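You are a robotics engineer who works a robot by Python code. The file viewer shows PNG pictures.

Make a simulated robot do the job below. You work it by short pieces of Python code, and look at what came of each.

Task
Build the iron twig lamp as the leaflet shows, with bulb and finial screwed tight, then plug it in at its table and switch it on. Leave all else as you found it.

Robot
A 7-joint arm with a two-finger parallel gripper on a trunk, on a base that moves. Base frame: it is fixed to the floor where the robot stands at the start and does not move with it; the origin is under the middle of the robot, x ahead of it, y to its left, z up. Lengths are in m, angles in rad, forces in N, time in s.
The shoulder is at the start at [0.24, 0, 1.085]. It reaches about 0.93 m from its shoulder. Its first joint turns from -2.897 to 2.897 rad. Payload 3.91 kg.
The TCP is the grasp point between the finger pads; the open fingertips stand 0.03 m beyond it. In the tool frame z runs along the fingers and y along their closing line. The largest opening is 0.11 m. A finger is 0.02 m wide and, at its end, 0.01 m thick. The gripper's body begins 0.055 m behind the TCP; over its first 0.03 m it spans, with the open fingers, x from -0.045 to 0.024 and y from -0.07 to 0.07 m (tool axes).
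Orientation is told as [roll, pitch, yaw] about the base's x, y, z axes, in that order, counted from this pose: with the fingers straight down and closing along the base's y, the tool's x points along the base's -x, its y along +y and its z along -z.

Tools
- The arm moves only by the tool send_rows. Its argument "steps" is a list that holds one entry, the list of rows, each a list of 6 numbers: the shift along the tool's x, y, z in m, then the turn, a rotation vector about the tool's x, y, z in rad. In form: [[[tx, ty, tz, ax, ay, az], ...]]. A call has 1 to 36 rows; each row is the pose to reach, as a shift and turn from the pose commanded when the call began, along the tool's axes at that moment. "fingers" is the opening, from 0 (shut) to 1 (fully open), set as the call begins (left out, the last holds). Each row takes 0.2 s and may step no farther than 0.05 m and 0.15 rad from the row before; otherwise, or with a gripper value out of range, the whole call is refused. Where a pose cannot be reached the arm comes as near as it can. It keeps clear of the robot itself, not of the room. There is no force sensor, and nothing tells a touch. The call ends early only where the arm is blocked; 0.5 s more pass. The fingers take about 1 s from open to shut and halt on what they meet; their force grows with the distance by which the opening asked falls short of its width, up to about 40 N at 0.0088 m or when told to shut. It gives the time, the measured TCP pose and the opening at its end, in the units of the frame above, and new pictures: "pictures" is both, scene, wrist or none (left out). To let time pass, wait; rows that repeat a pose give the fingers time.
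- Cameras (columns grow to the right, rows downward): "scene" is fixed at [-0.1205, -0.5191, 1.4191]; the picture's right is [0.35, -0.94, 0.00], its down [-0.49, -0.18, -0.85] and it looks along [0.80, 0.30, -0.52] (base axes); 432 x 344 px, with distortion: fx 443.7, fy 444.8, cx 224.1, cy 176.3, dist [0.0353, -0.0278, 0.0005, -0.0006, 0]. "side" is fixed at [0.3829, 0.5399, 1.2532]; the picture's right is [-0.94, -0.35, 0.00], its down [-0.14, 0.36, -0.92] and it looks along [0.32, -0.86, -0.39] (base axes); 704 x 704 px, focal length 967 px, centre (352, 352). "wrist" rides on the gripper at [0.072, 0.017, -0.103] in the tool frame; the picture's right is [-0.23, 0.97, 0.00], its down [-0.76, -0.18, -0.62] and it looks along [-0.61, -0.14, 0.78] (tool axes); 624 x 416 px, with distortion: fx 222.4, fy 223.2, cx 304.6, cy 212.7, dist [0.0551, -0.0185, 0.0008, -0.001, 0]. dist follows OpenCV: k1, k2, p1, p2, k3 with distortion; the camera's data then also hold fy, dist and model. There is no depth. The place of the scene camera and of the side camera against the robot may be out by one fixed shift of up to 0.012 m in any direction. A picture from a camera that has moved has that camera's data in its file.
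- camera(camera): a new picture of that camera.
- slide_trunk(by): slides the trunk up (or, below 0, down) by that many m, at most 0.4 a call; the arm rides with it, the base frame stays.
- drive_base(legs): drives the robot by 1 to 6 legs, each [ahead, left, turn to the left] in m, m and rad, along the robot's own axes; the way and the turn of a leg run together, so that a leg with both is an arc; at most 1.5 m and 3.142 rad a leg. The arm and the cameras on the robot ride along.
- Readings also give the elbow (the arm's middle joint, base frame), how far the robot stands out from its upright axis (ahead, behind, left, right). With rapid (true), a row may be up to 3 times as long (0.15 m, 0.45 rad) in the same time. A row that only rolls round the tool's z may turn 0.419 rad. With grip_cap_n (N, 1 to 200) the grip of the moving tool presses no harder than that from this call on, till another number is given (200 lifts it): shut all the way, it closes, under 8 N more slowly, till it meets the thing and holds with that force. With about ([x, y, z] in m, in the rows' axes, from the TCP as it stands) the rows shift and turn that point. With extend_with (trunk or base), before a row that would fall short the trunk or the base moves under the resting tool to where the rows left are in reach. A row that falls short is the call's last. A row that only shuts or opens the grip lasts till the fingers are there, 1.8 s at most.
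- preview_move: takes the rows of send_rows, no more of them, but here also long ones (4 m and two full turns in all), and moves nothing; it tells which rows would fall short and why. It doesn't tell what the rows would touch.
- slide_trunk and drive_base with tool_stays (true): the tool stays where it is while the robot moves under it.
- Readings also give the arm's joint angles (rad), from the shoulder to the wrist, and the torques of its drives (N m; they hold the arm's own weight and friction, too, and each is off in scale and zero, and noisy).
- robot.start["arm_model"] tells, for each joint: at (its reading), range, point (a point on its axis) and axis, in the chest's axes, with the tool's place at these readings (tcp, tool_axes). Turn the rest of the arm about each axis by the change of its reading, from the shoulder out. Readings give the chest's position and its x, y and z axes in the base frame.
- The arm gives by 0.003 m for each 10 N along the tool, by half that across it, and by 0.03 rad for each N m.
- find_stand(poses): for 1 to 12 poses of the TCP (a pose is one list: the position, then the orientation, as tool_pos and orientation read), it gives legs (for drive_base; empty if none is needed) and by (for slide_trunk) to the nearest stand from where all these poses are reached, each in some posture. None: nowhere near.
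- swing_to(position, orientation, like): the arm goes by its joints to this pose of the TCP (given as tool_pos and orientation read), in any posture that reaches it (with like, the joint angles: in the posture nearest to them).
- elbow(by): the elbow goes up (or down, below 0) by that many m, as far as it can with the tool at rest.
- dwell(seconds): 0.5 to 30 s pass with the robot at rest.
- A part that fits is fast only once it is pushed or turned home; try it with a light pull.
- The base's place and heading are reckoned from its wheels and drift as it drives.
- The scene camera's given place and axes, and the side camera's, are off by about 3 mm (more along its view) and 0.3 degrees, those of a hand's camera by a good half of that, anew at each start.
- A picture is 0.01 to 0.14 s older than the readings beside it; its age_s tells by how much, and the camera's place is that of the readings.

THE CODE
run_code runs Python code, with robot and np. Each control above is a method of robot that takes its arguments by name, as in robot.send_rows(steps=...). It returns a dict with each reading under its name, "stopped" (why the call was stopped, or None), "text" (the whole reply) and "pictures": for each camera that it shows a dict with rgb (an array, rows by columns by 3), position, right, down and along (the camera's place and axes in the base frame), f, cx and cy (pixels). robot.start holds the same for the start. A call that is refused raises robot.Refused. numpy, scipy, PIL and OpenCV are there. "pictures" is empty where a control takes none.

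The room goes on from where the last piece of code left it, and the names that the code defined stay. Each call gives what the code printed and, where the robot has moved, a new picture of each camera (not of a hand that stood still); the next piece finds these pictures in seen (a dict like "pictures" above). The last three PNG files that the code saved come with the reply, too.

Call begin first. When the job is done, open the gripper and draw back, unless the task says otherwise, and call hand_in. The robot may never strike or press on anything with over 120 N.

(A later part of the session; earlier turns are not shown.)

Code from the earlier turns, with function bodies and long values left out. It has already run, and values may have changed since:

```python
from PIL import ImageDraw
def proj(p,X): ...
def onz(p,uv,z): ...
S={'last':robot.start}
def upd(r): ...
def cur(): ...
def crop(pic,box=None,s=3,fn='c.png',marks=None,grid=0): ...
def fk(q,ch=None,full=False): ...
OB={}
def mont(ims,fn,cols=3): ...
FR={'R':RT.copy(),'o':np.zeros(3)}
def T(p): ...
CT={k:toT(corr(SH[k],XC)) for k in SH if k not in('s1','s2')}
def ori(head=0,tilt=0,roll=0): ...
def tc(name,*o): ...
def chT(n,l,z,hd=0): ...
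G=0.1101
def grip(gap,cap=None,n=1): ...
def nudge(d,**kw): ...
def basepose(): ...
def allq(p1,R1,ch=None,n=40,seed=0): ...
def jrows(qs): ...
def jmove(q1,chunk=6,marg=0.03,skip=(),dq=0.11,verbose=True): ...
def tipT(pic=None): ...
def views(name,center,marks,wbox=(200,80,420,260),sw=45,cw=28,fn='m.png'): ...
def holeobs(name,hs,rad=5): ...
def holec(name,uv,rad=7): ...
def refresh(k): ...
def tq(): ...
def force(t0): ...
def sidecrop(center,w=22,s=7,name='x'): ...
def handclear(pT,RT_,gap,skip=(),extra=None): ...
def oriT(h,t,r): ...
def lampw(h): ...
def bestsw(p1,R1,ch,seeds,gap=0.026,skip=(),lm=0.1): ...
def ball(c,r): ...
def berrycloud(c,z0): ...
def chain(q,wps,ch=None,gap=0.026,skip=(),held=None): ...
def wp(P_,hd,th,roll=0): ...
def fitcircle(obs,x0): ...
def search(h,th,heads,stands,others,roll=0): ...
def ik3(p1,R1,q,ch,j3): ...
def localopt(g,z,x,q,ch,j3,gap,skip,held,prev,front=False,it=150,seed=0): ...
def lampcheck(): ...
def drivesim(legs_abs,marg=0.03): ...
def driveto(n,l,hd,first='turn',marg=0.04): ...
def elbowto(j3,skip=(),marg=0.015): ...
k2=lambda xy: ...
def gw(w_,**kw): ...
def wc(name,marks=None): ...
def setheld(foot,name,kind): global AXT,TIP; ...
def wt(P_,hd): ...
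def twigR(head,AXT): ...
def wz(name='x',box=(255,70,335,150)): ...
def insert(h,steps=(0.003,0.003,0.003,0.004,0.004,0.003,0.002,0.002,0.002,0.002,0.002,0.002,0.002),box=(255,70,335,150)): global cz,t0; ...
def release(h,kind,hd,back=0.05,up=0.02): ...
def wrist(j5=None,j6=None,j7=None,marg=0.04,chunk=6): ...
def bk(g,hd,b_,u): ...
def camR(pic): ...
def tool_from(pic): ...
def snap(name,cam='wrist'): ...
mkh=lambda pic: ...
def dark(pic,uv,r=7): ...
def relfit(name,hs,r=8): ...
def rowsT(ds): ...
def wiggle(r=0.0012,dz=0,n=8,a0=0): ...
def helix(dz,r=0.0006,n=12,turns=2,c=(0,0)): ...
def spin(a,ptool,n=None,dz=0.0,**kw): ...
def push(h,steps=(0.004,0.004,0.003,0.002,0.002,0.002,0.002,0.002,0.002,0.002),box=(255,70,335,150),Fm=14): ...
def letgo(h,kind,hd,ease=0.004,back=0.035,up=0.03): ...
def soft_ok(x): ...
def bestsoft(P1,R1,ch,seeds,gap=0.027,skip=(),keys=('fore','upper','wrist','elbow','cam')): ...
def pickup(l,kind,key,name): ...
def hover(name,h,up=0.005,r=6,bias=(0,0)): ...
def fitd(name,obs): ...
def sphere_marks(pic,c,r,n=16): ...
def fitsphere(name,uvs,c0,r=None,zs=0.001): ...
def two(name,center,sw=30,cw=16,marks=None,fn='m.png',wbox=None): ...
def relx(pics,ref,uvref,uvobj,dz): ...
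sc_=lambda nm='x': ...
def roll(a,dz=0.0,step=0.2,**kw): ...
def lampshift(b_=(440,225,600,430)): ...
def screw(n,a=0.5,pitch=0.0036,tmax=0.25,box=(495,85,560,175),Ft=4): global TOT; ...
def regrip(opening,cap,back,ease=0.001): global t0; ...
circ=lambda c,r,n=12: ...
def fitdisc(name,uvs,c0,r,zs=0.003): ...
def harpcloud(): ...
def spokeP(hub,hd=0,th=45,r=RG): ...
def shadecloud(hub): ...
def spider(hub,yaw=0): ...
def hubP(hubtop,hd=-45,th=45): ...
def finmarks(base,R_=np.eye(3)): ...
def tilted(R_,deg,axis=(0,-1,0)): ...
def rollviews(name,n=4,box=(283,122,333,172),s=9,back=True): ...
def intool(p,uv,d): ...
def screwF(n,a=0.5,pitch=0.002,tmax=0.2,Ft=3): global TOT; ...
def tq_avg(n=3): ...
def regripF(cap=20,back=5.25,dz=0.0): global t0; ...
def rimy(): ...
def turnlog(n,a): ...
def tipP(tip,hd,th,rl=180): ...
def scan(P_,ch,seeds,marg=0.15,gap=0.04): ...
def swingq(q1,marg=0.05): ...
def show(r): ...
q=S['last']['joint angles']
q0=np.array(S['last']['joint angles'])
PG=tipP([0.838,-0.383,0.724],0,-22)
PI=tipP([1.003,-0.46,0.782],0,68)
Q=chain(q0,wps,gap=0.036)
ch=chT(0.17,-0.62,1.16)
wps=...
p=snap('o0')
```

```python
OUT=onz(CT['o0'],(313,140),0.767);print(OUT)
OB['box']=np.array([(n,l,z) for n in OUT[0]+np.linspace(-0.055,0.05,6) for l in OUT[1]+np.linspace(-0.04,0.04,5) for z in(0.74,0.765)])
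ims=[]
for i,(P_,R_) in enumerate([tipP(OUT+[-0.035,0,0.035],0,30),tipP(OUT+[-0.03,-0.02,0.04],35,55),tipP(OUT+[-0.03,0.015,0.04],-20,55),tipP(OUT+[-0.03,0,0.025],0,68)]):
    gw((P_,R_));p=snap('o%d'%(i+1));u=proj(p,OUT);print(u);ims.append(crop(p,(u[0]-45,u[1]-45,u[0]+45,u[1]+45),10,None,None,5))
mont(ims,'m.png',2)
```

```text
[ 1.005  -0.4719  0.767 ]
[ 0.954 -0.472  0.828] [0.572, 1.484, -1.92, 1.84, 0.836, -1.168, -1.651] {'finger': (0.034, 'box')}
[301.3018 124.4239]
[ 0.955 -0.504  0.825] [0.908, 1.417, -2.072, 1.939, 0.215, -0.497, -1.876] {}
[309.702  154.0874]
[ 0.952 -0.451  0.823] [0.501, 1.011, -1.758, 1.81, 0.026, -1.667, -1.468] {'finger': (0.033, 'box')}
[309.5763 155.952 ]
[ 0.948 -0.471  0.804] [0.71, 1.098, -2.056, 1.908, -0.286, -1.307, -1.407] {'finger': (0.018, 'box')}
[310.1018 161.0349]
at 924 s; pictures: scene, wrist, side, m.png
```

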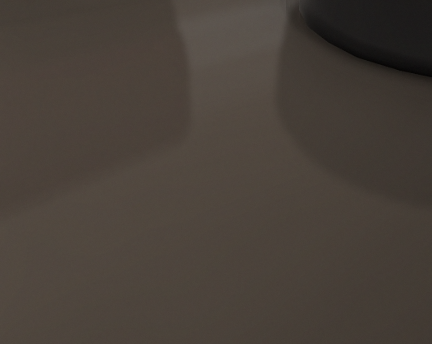

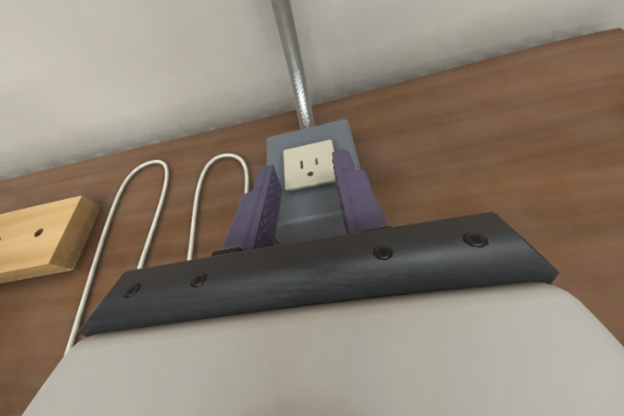

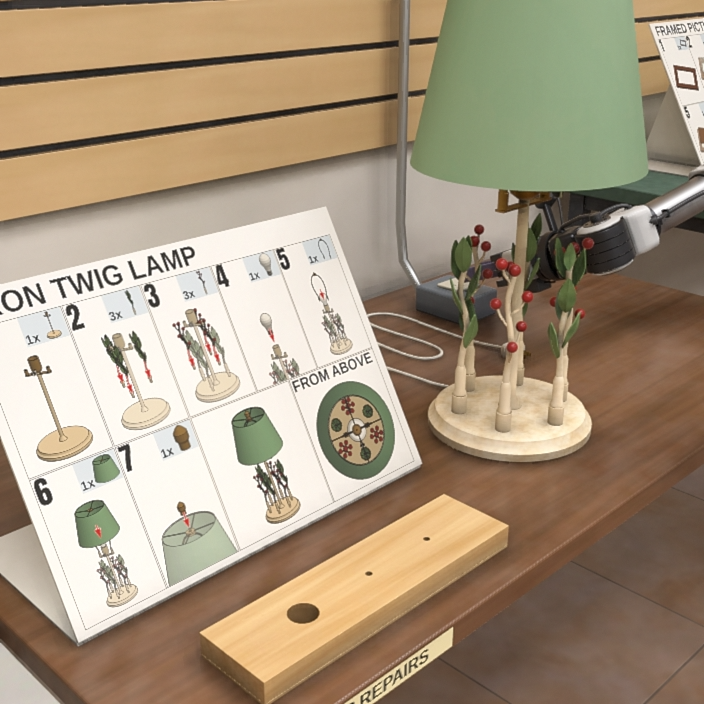

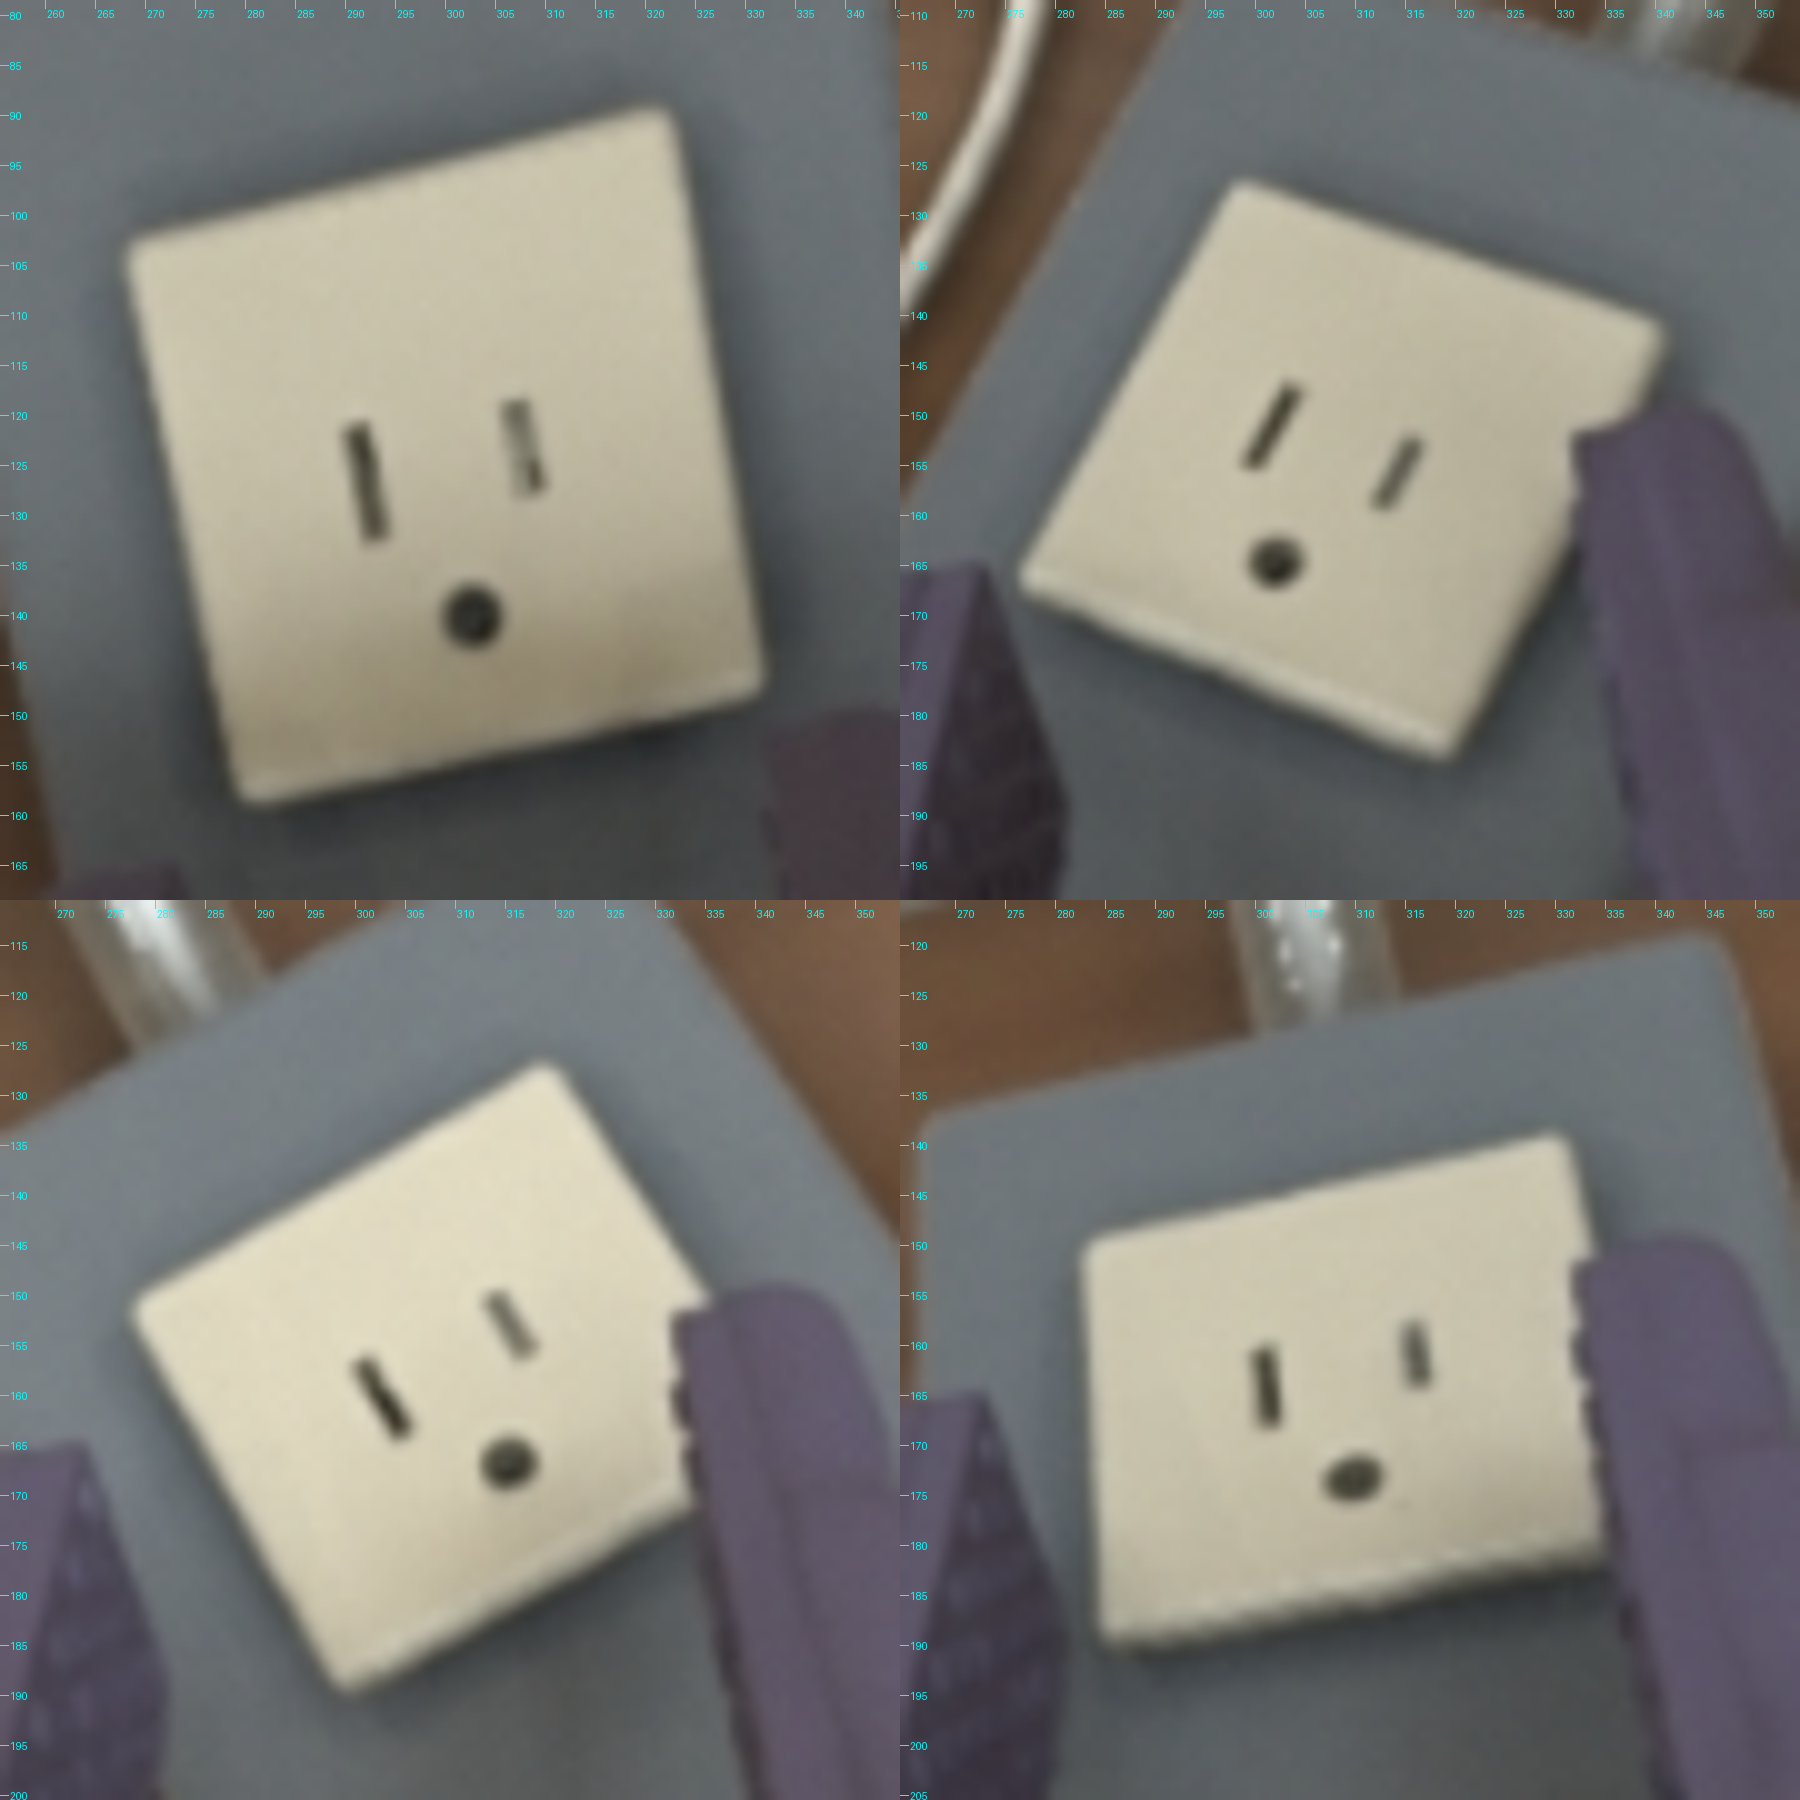

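```python
SL=tc('long',('o1',(292.0,126.7)),('o2',(301.7,151.2)),('o3',(302.7,160.3)),('o4',(301.2,164.2)))
SS=tc('short',('o1',(307.8,123.3)),('o2',(314.2,155.8)),('o3',(315.5,153.0)),('o4',(316.1,160.9)))
SG=tc('gnd',('o1',(302.7,140.1)),('o2',(302.1,164.7)),('o3',(315.4,166.8)),('o4',(309.8,173.3)))
zO=(SL[2]+SS[2]+SG[2])/3;OUT=(SL+SS)/2;OUT[2]=zO
cs=[onz(CT['o1'],uv,zO) for uv in((267.5,102.8),(322.3,88.6),(332.5,148.0),(279.3,159.5))];print(np.round(np.array(cs)-OUT,4))
print('slots',[np.round(onz(CT['o1'],uv,zO)-OUT,4) for uv in((291,120.8),(293.1,132.8),(306.8,118.4),(308.8,128.2))])
gw(tipP(OUT+[-0.06,0.01,0.08],0,40))
gw(([0.86,-0.41,0.84],ori(0,0,180)));p=snap('pg0')
crop(p,(150,60,450,260),4,'c.png',None,10)
```

```text
long [ 1.0047 -0.4643  0.7668] [0.1 0.4] [0.4 0.5] [-0.5  0.4] [ 0.  -0.8]
short [ 1.0044 -0.477   0.7672] [-0.1  0.3] [0.3 0.6] [-0.5  0.3] [ 0.1 -0.8]
gnd [ 0.993  -0.4707  0.7671] [0.1 0.3] [0.2 0.4] [-0.6  0.4] [ 0.2 -0.7]
[[ 0.0217  0.0216  0.    ]
 [ 0.0215 -0.0219  0.    ]
 [-0.0222 -0.0219  0.    ]
 [-0.022   0.0219  0.    ]]
slots [array([0.0048, 0.0062, 0.    ]), array([-0.0043,  0.0064,  0.    ]), array([ 0.0037, -0.0064,  0.    ]), array([-0.0036, -0.0065,  0.    ])]
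[ 0.925 -0.461  0.87 ] [0.677, 1.237, -1.751, 2.037, 0.508, -1.442, -1.716] {}
[ 0.86  -0.41   0.838] [0.466, 1.171, -1.553, 1.765, 1.182, -1.667, -1.88] {}
at 927 s; pictures: scene, wrist, side, c.png
```

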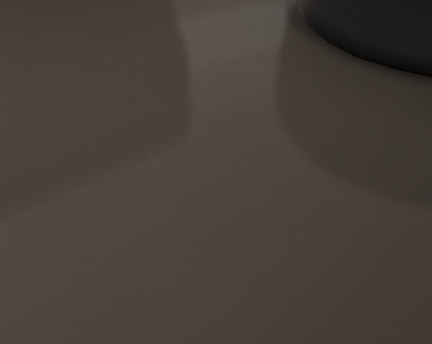

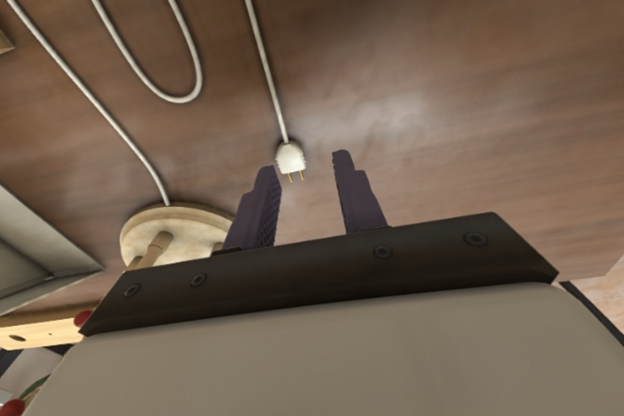

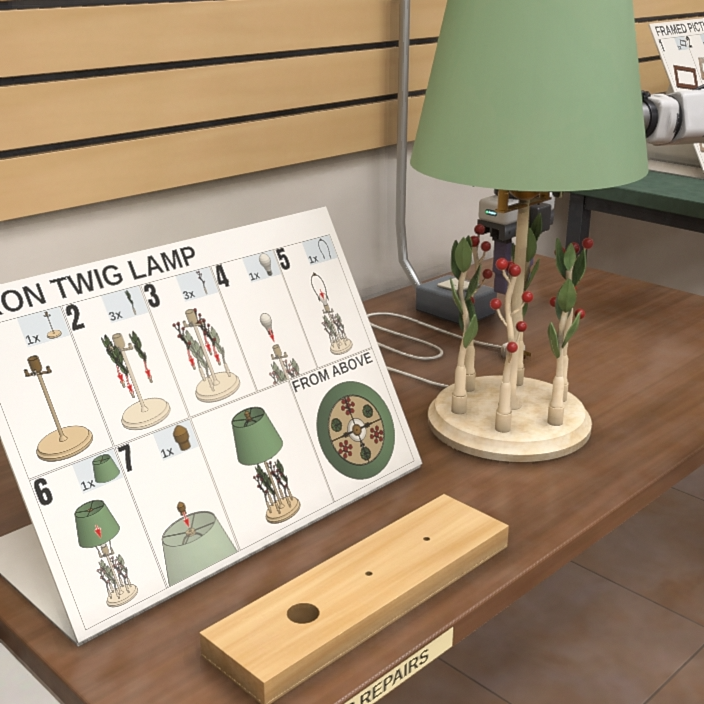

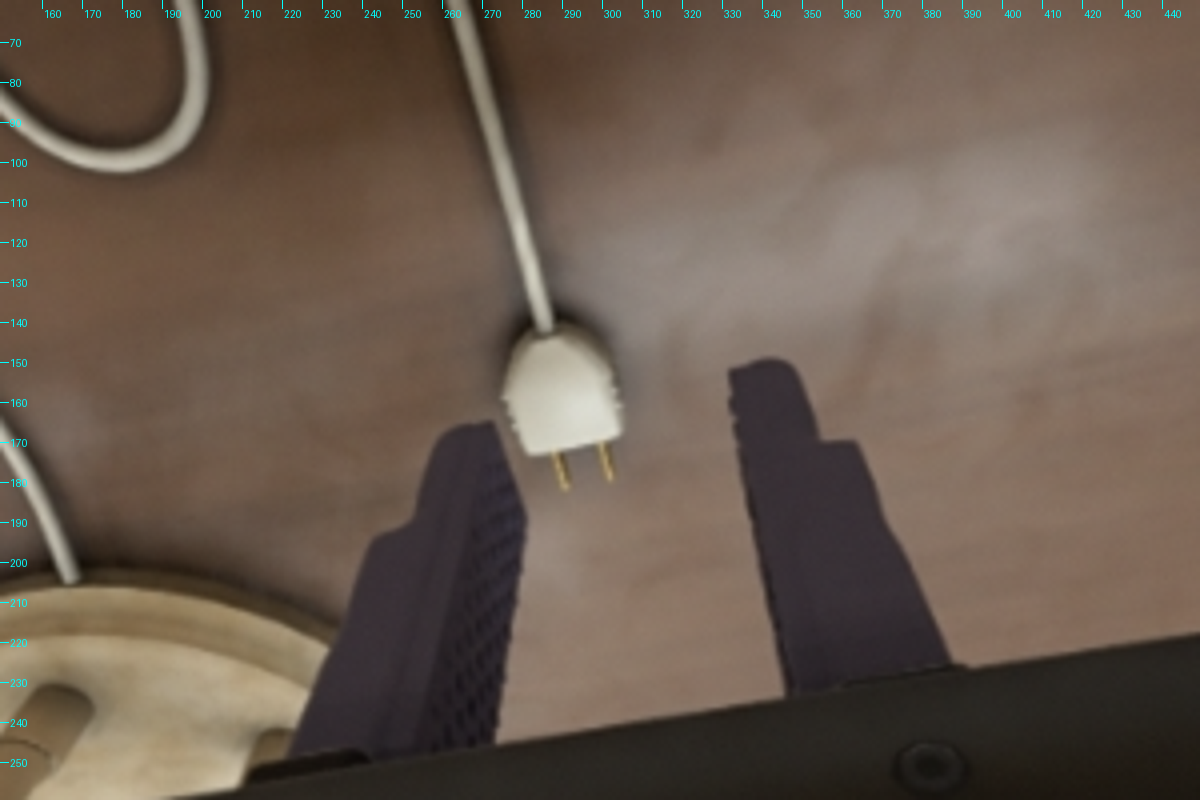

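```python
PL=onz(CT['pg0'],(293,168),0.733);print(PL)
OB['plug']=np.array([PL+[dn,dl,dz] for dn in(-0.018,0,0.015,0.03) for dl in(-0.013,0.013) for dz in(-0.01,0.006)])
q0=np.array(S['last']['joint angles'])
V1=tipP(PL+[-0.005,-0.012,0.028],90,22,0);V2=tipP(PL+[-0.012,-0.005,0.028],35,22,0)
wps=[([0.84,-0.42,0.82],ori(45,5,45)),V1,V2]
Q=chain(q0,wps,gap=0.06)
print(np.round(oriT(45,5,45),2),np.round(oriT(0,0,180),2),np.round(oriT(90,22,0),2))
```

```text
[ 0.8235 -0.3901  0.733 ]
FAIL [ 0.84 -0.42  0.82] [ 0.1   2.06 -2.5   1.89 -1.26  0.54 -1.75] elb [ 0.74 -0.64  1.31] {'finger': (0.018, 'T5'), 'body': (0.014, 'T5'), 'cam': (-0.001, 'T5'), 'wrist': (-0.012, 'shadeL'), 'fore': (-0.01, 'shadeL')}
FAIL [ 0.818 -0.413  0.789] [ 0.21  1.98 -2.55  2.   -1.7   0.15 -2.98] elb [ 0.75 -0.68  1.28] {'finger': (0.019, 'plug')}
ok   [ 0.802 -0.402  0.789] [ 0.44  1.64 -2.16  2.11 -2.28  0.91 -1.79] elb [ 0.75 -0.75  1.17] {'finger': (0.019, 'plug')}
[[-1.   -0.    0.06]
 [ 0.    1.    0.06]
 [-0.06  0.06 -1.  ]] [[ 1.  0.  0.]
 [ 0. -1.  0.]
 [ 0.  0. -1.]] [[-0.   -1.    0.  ]
 [-0.93  0.    0.37]
 [-0.37  0.   -0.93]]
at 927 s; pictures: none, as the robot has not moved
```

```python
wps=[([0.84,-0.43,0.82],ori(135,0,0)),V1,V2]
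Q=chain(q0,wps,gap=0.06)
```

```text
ok   [ 0.84 -0.43  0.82] [ 0.55  1.03 -1.54  1.85  1.06 -1.74 -1.13] elb [ 0.69 -0.76  0.98] {}
ok   [ 0.818 -0.413  0.789] [ 0.79  0.69 -1.5   1.93  0.95 -1.58 -0.58] elb [ 0.6  -0.76  0.89] {'finger': (0.02, 'plug')}
ok   [ 0.802 -0.402  0.789] [ 0.84  0.42 -1.56  2.11  0.35 -1.7   0.31] elb [ 0.53 -0.71  0.84] {'finger': (0.021, 'plug')}
at 927 s; pictures: none, as the robot has not moved
```

```python
show(upd(robot.elbow(by=0.1)))
grip(0.06)
gw(([0.84,-0.43,0.82],ori(135,0,0)));ims=[]
for nm,V in(('pg1',V1),('pg2',V2)):
    r=gw(V);print(np.round(T(r['elbow']),2));p=snap(nm);u=proj(p,PL+[0.003,0,-0.005]);ims.append(crop(p,(u[0]-50,u[1]-42,u[0]+50,u[1]+42),9.5,None,None,5))
mont(ims,'m.png',2)
```

```text
None [0.436, 1.463, -1.787, 1.766, 1.419, -1.386, -1.801] [ 0.86  -0.41   0.838] [ 0.747 -0.744  1.12 ]
[ 0.84  -0.431  0.821] [0.513, 1.395, -1.798, 1.848, 1.337, -1.405, -0.986] {}
[ 0.819 -0.412  0.789] [0.74, 1.134, -1.785, 1.925, 1.234, -1.176, -0.377] {'finger': (0.018, 'plug')}
[ 0.67 -0.82  1.01]
[ 0.803 -0.402  0.789] [0.75, 0.923, -1.791, 2.105, 0.646, -1.445, 0.745] {'finger': (0.026, 'plug')}
[ 0.64 -0.79  0.94]
at 935 s; pictures: scene, wrist, side, m.png
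```

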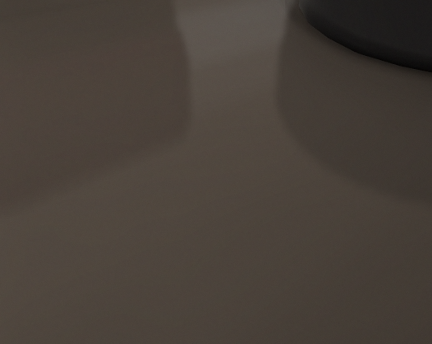

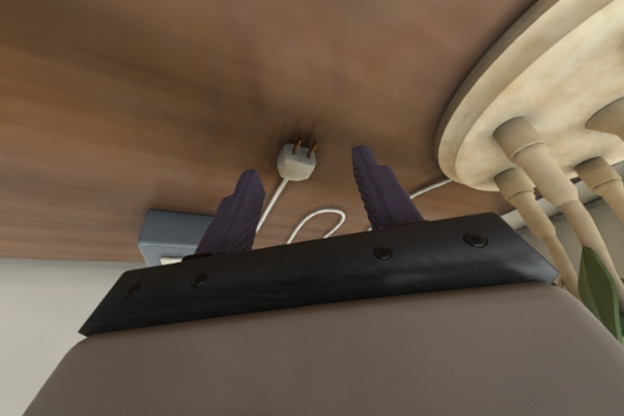

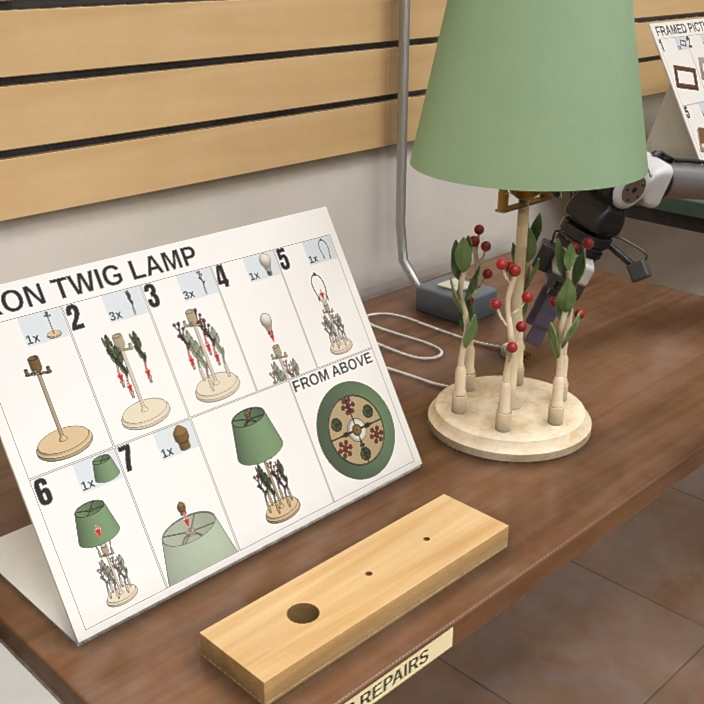

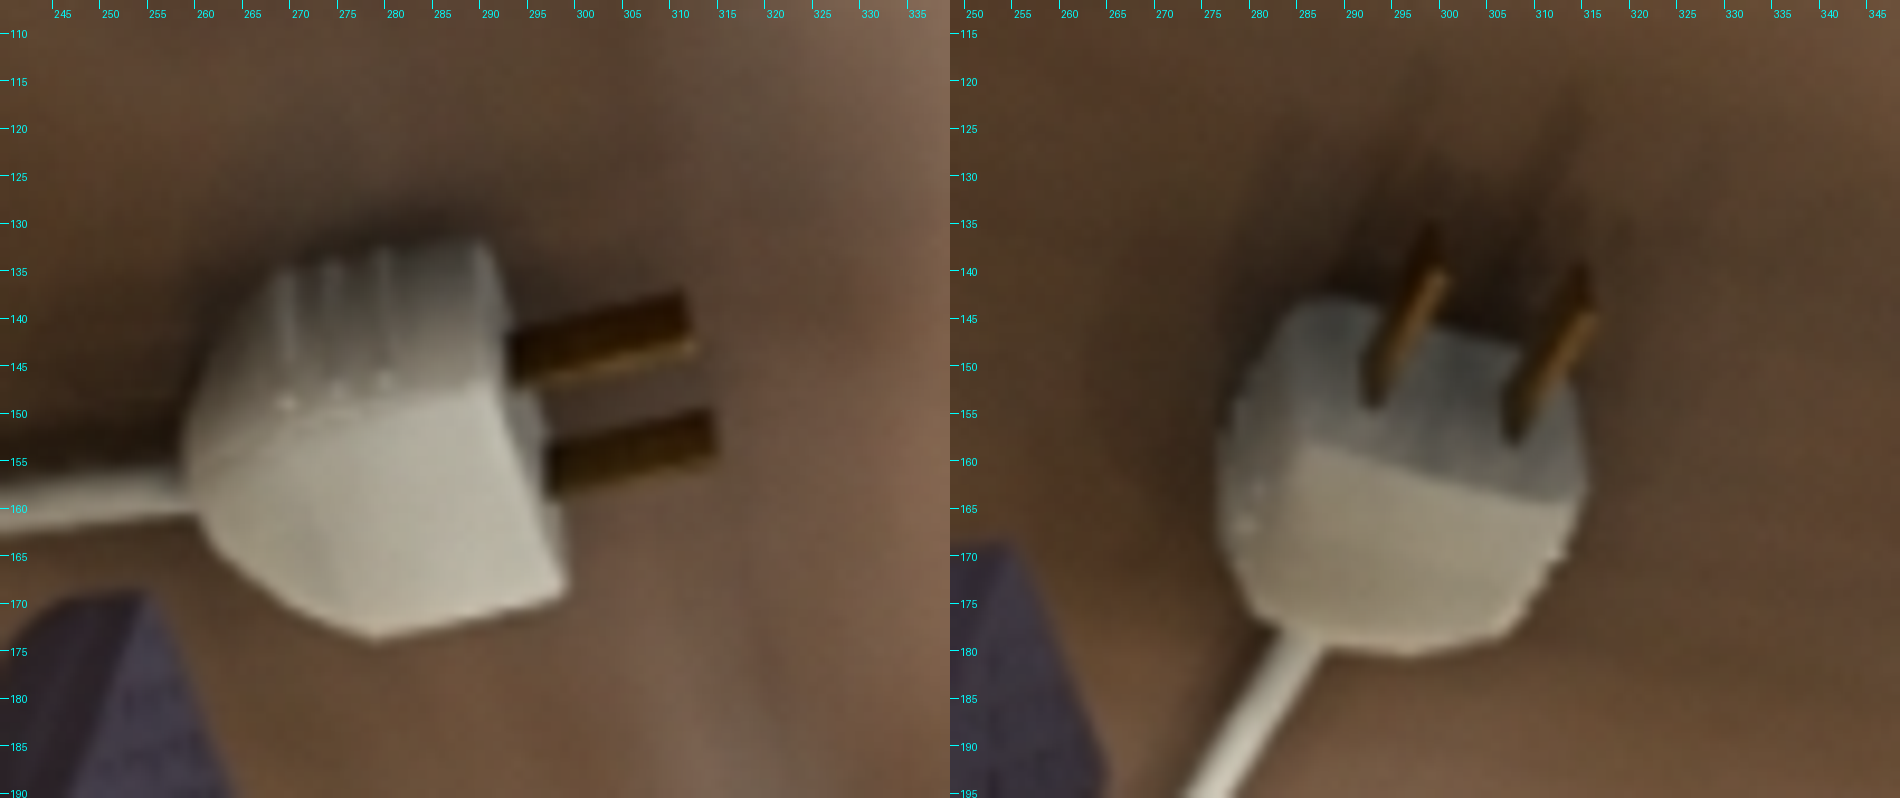

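```python
a1=tc('-l tip top',('pg1',(312.4,143.2)),('pg2',(300.1,140.3)),('pg0',(302.0,179.2)))
a2=tc('+l tip top',('pg1',(314.8,154.6)),('pg2',(315.8,144.5)),('pg0',(290.8,181.3)))
b1=tc('-l tip bot',('pg1',(311.4,137.4)),('pg2',(299,135.2)))
b2=tc('+l tip bot',('pg1',(314.2,149.7)),('pg2',(315,139.3)))
r1=tc('-l root top',('pg1',(294.5,147.3)),('pg2',(293.0,154.2)))
r2=tc('+l root top',('pg1',(297.5,158.7)),('pg2',(308.0,158.0)))
c1=tc('-l top corner',('pg1',(290.5,147.8)),('pg2',(285.3,157.8)),('pg0',(304.3,168.0)))
c2=tc('+l top corner',('pg1',(298.8,169.3)),('pg2',(313.5,164.3)),('pg0',(281.8,173)))
cd=tc('cord',('pg1',(259.5,158.2)),('pg0',(286,142.5)))
print(onz(CT['pg0'],(265,60),0.7195),onz(CT['pg0'],(275,100),0.722))
```

```text
-l tip top [ 0.8086 -0.3962  0.7337] [-0.5 -0.3] [0.5 0.1] [0.2 0.2]
+l tip top [ 0.8088 -0.3839  0.7333] [-0.3 -0.1] [ 0.4 -0. ] [0.2 0.1]
-l tip bot [ 0.8082 -0.3973  0.7292] [ 0.  -0.1] [0. 0.]
+l tip bot [ 0.8083 -0.3844  0.7288] [ 0.1 -0.2] [0.1 0.1]
-l root top [ 0.8214 -0.3974  0.7352] [ 0.  -0.1] [0. 0.]
+l root top [ 0.8222 -0.3847  0.7344] [ 0. -0.] [ 0. -0.]
-l top corner [ 0.8235 -0.4023  0.7389] [-0.3 -1.1] [0.8 0.7] [0.2 0.2]
+l top corner [ 0.8234 -0.3789  0.7391] [-0.5 -1. ] [1.2 0.8] [0.4 0.2]
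cord [ 0.8506 -0.3906  0.7316] [0.5 0.3] [ 0.2 -0.4]
[ 0.9149 -0.3909  0.7195] [ 0.8858 -0.3901  0.722 ]
at 935 s; pictures: none, as the robot has not moved
```

```python
def plugmodel(L=0.0155,w=0.0063,hw=0.0125,ht=0.009):
    # plug axes: x along blades, y between blades, z blade width; origin at the centre of the face
    E=[]
    for y in(-0.00635,0.00635):
        c=[(0,y,w/2),(L,y,w/2),(L,y,-w/2),(0,y,-w/2)];E+=[(c[i],c[(i+1)%4]) for i in range(4)]
    for x in(0,-0.014):
        c=[(x,-hw,ht),(x,hw,ht),(x,hw,-ht),(x,-hw,-ht)];E+=[(c[i],c[(i+1)%4]) for i in range(4)]
    E+=[((0,0,0),(-0.028,0,0))]
    return np.array(E)
def wire(pic,box,s,sets):
    im=crop(pic,box,s,None,None,5);d=ImageDraw.Draw(im);b=[int(round(x)) for x in box]
    for E,col in sets:
        for e in E:
            u=proj(pic,np.array(e));d.line([((x-b[0]+.5)*s,(y-b[1]+.5)*s) for x,y in u],fill=col,width=1)
    return im
PF=np.array([0.8235,-0.3905,0.7308]);RP=np.diag([-1.,-1,1])
ims=[]
for nm in('pg0','pg1','pg2'):
    p=CT[nm];u=proj(p,PF);ims.append(wire(p,(u[0]-36,u[1]-32,u[0]+30,u[1]+32),10,[(plugmodel()@RP.T+PF,(0,255,0))]))
mont(ims,'m.png',3)
```

```text
at 935 s; pictures: m.png
```

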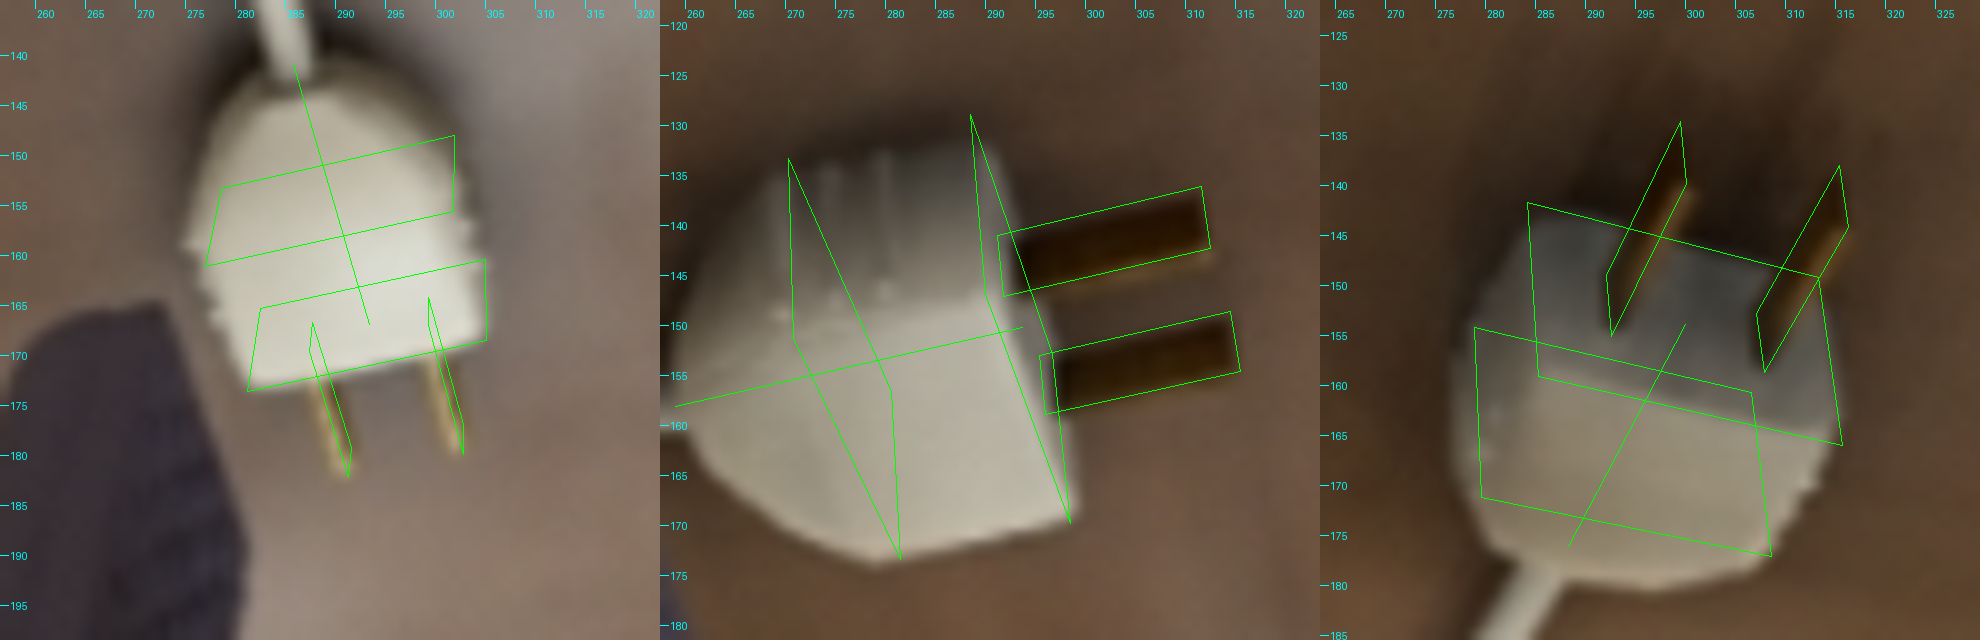

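```python
PF=np.array([0.8232,-0.3905,0.7312])
gw(([0.83,-0.42,0.83],ori(125,5,0)))
gw(([0.86,-0.40,0.83],ori(0,-5,180)),fingers=0.045/G)
PG=tipP([0.8352,-0.3905,0.7275],0,-22);axg=oriT(0,-22,180)[:,2]
r=gw((PG[0]-axg*0.03,PG[1]),skip=('plug',));print(r['finger_gap'])
p=snap('pg3');u=proj(p,PF)
wire(p,(u[0]-50,u[1]-45,u[0]+50,u[1]+35),11,[(plugmodel()@RP.T+PF,(0,255,0))]).save('c.png');print(p['toolT'])
```

```text
[ 0.829 -0.421  0.831] [0.541, 1.339, -1.744, 1.859, 1.367, -1.421, -0.859] {}
[ 0.859 -0.397  0.83 ] [0.398, 1.398, -1.752, 1.677, 1.461, -1.436, -1.854] {}
[ 0.858 -0.392  0.781] [0.291, 1.281, -1.738, 1.356, 1.662, -1.531, -2.082] {'finger': (0.032, 'table')}
0.0452
(array([ 0.857 , -0.3932,  0.7809]), array([[ 0.9262, -0.0031, -0.377 ],
       [-0.0011, -1.    ,  0.0055],
       [-0.377 , -0.0047, -0.9262]]))
at 941 s; pictures: scene, wrist, side, c.png
```

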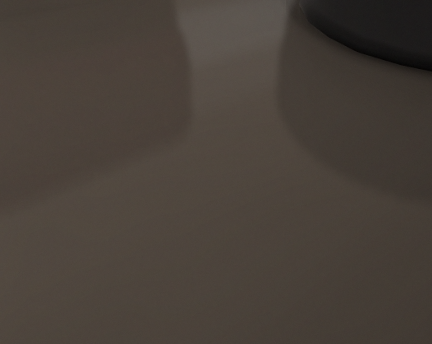

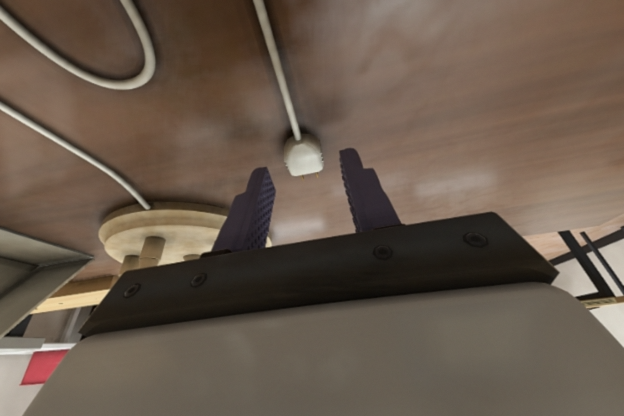

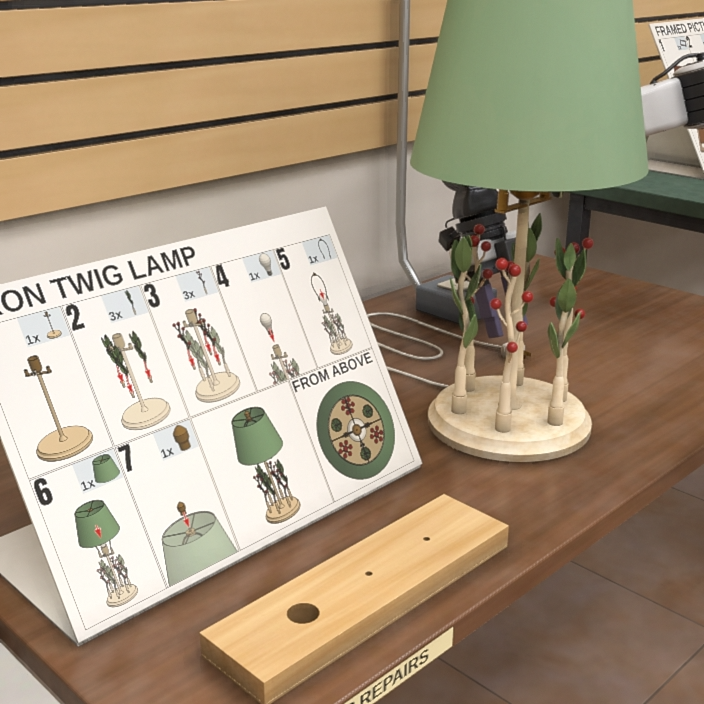

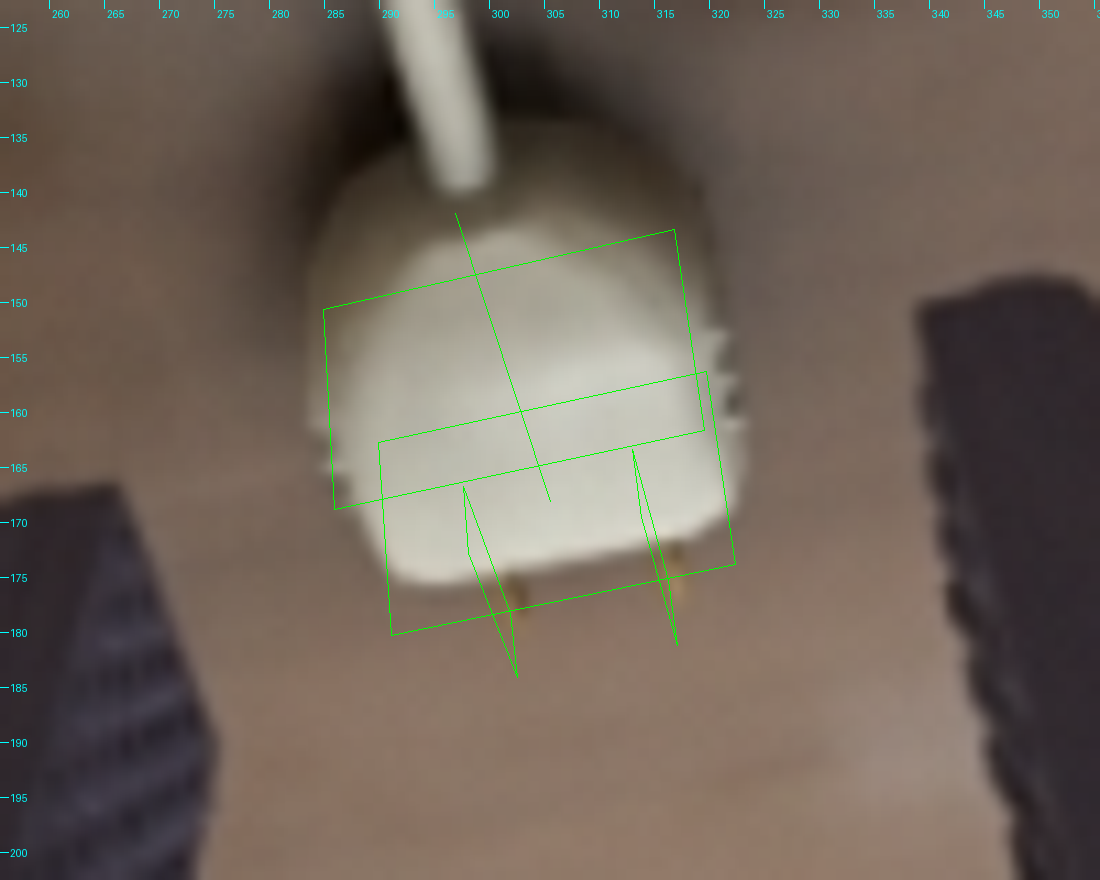

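```python
PG=tipP([0.8365,-0.3905,0.7275],0,-17);axg=oriT(0,-17,180)[:,2]
r=gw((PG[0]-axg*0.012,PG[1]),skip=('plug','table'))
r=gw((PG[0]-axg*0.002,PG[1]),skip=('plug','table'));t0=tq_avg(2)
for i in range(6):
    r=nudge([0,0,-0.0018]);F=force(t0)[0];p=snap('pg4');pt,Rt=p['toolT'];print(np.round(T(r['tool_pos']),4),F,'low corner',round((pt+Rt@[0.01,0,0.03])[2],4))
    if F[2]>3: break
u=proj(p,PF)
wire(p,(u[0]-50,u[1]-50,u[0]+50,u[1]+30),11,[(plugmodel()@RP.T+PF,(0,255,0))]).save('c.png')
```

```text
[ 0.849 -0.391  0.77 ] [0.316, 1.279, -1.775, 1.449, 1.567, -1.466, -2.011] {}
[ 0.846 -0.391  0.757] [0.321, 1.257, -1.784, 1.443, 1.555, -1.452, -2.009] {}
[ 0.8458 -0.3909  0.7553] [-0.7 -0.2  0.6] low corner 0.7222
[ 0.8463 -0.3908  0.7542] [-0.7 -0.8  0.2] low corner 0.7213
[ 0.8464 -0.3901  0.7517] [-0.5 -0.8  1. ] low corner 0.7192
[ 0.8465 -0.3901  0.7514] [-1.5 -1.5  5.1] low corner 0.7189
at 945 s; pictures: scene, wrist, side, c.png
```

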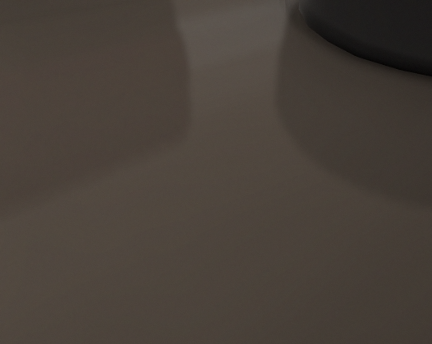

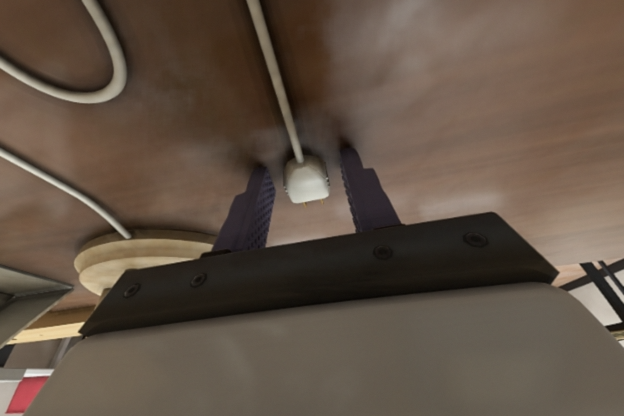

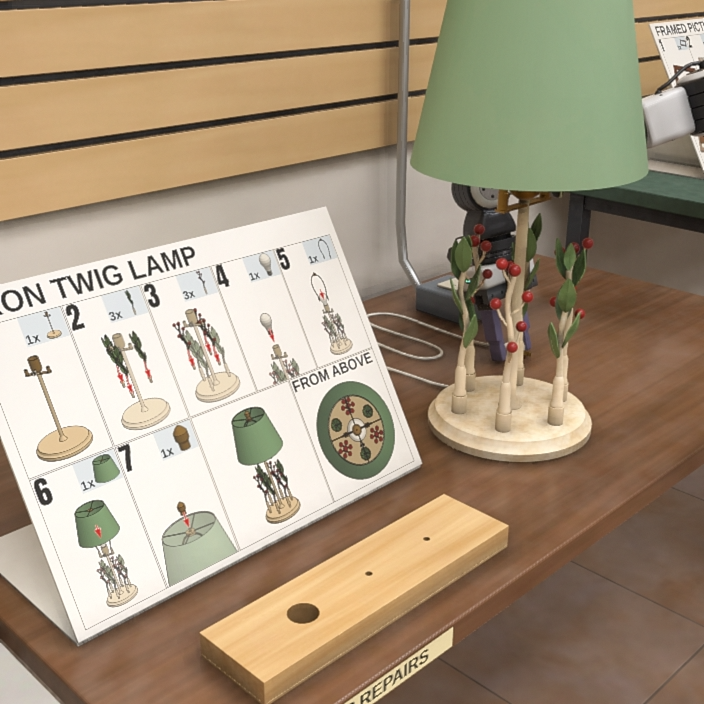

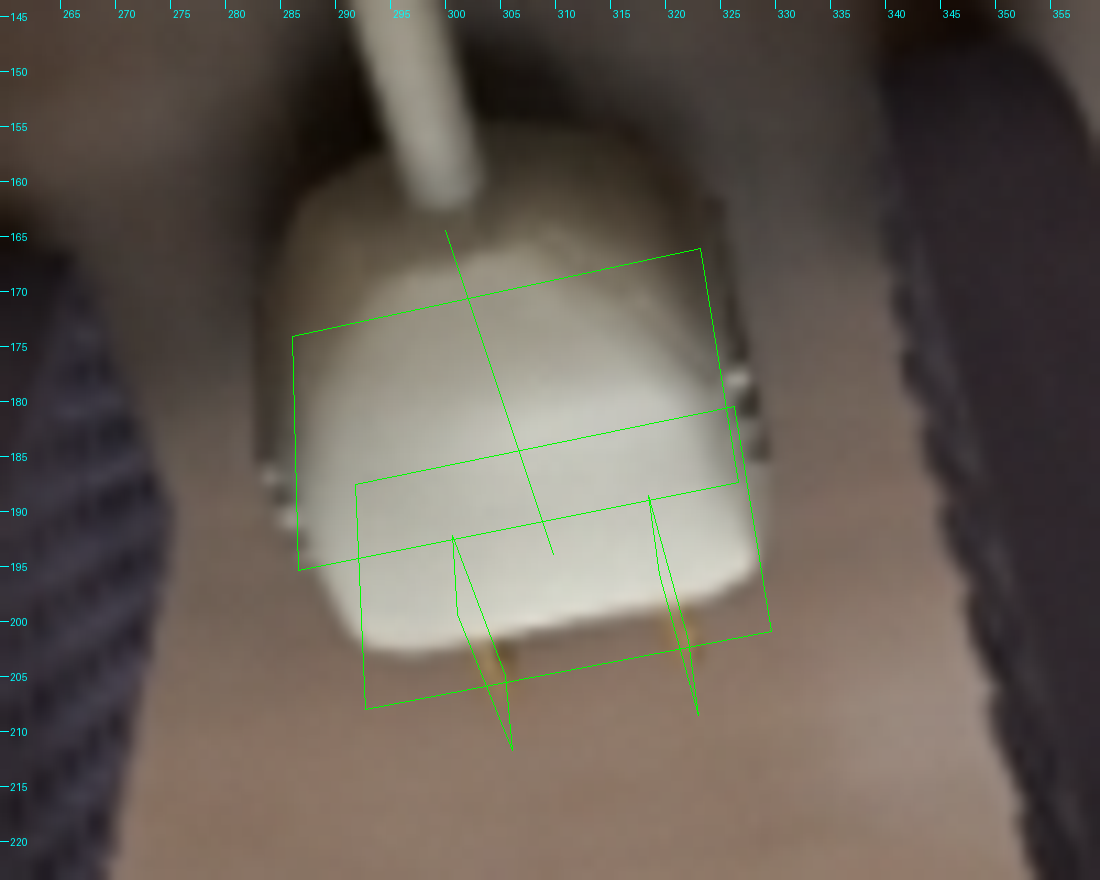

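```python
r=nudge([-0.0005,0,0.003]);print(T(r['tool_pos']),force(t0)[0])
p0=snap('pg5')
r=grip(0,cap=6,n=2);print(r['finger_gap']);r=grip(0,cap=30,n=2);print(r['finger_gap'],force(t0)[0])
p1=snap('pg6')
r=nudge([0,0,0.03],step=0.006);print(r['finger_gap'],force(t0)[0])
p2=snap('pg7')
b=(270,140,345,220);mont([crop(x,b,8.5,None,None,5) for x in(p0,p1,p2)],'m.png',3)
```

```text
[ 0.8453 -0.3895  0.7518] [0.4 0.4 0.8]
0.0263
0.026 [-0.3 -0.3  0.1]
0.026 [-0.8  0.2 -0.9]
at 949 s; pictures: scene, wrist, side, m.png
```

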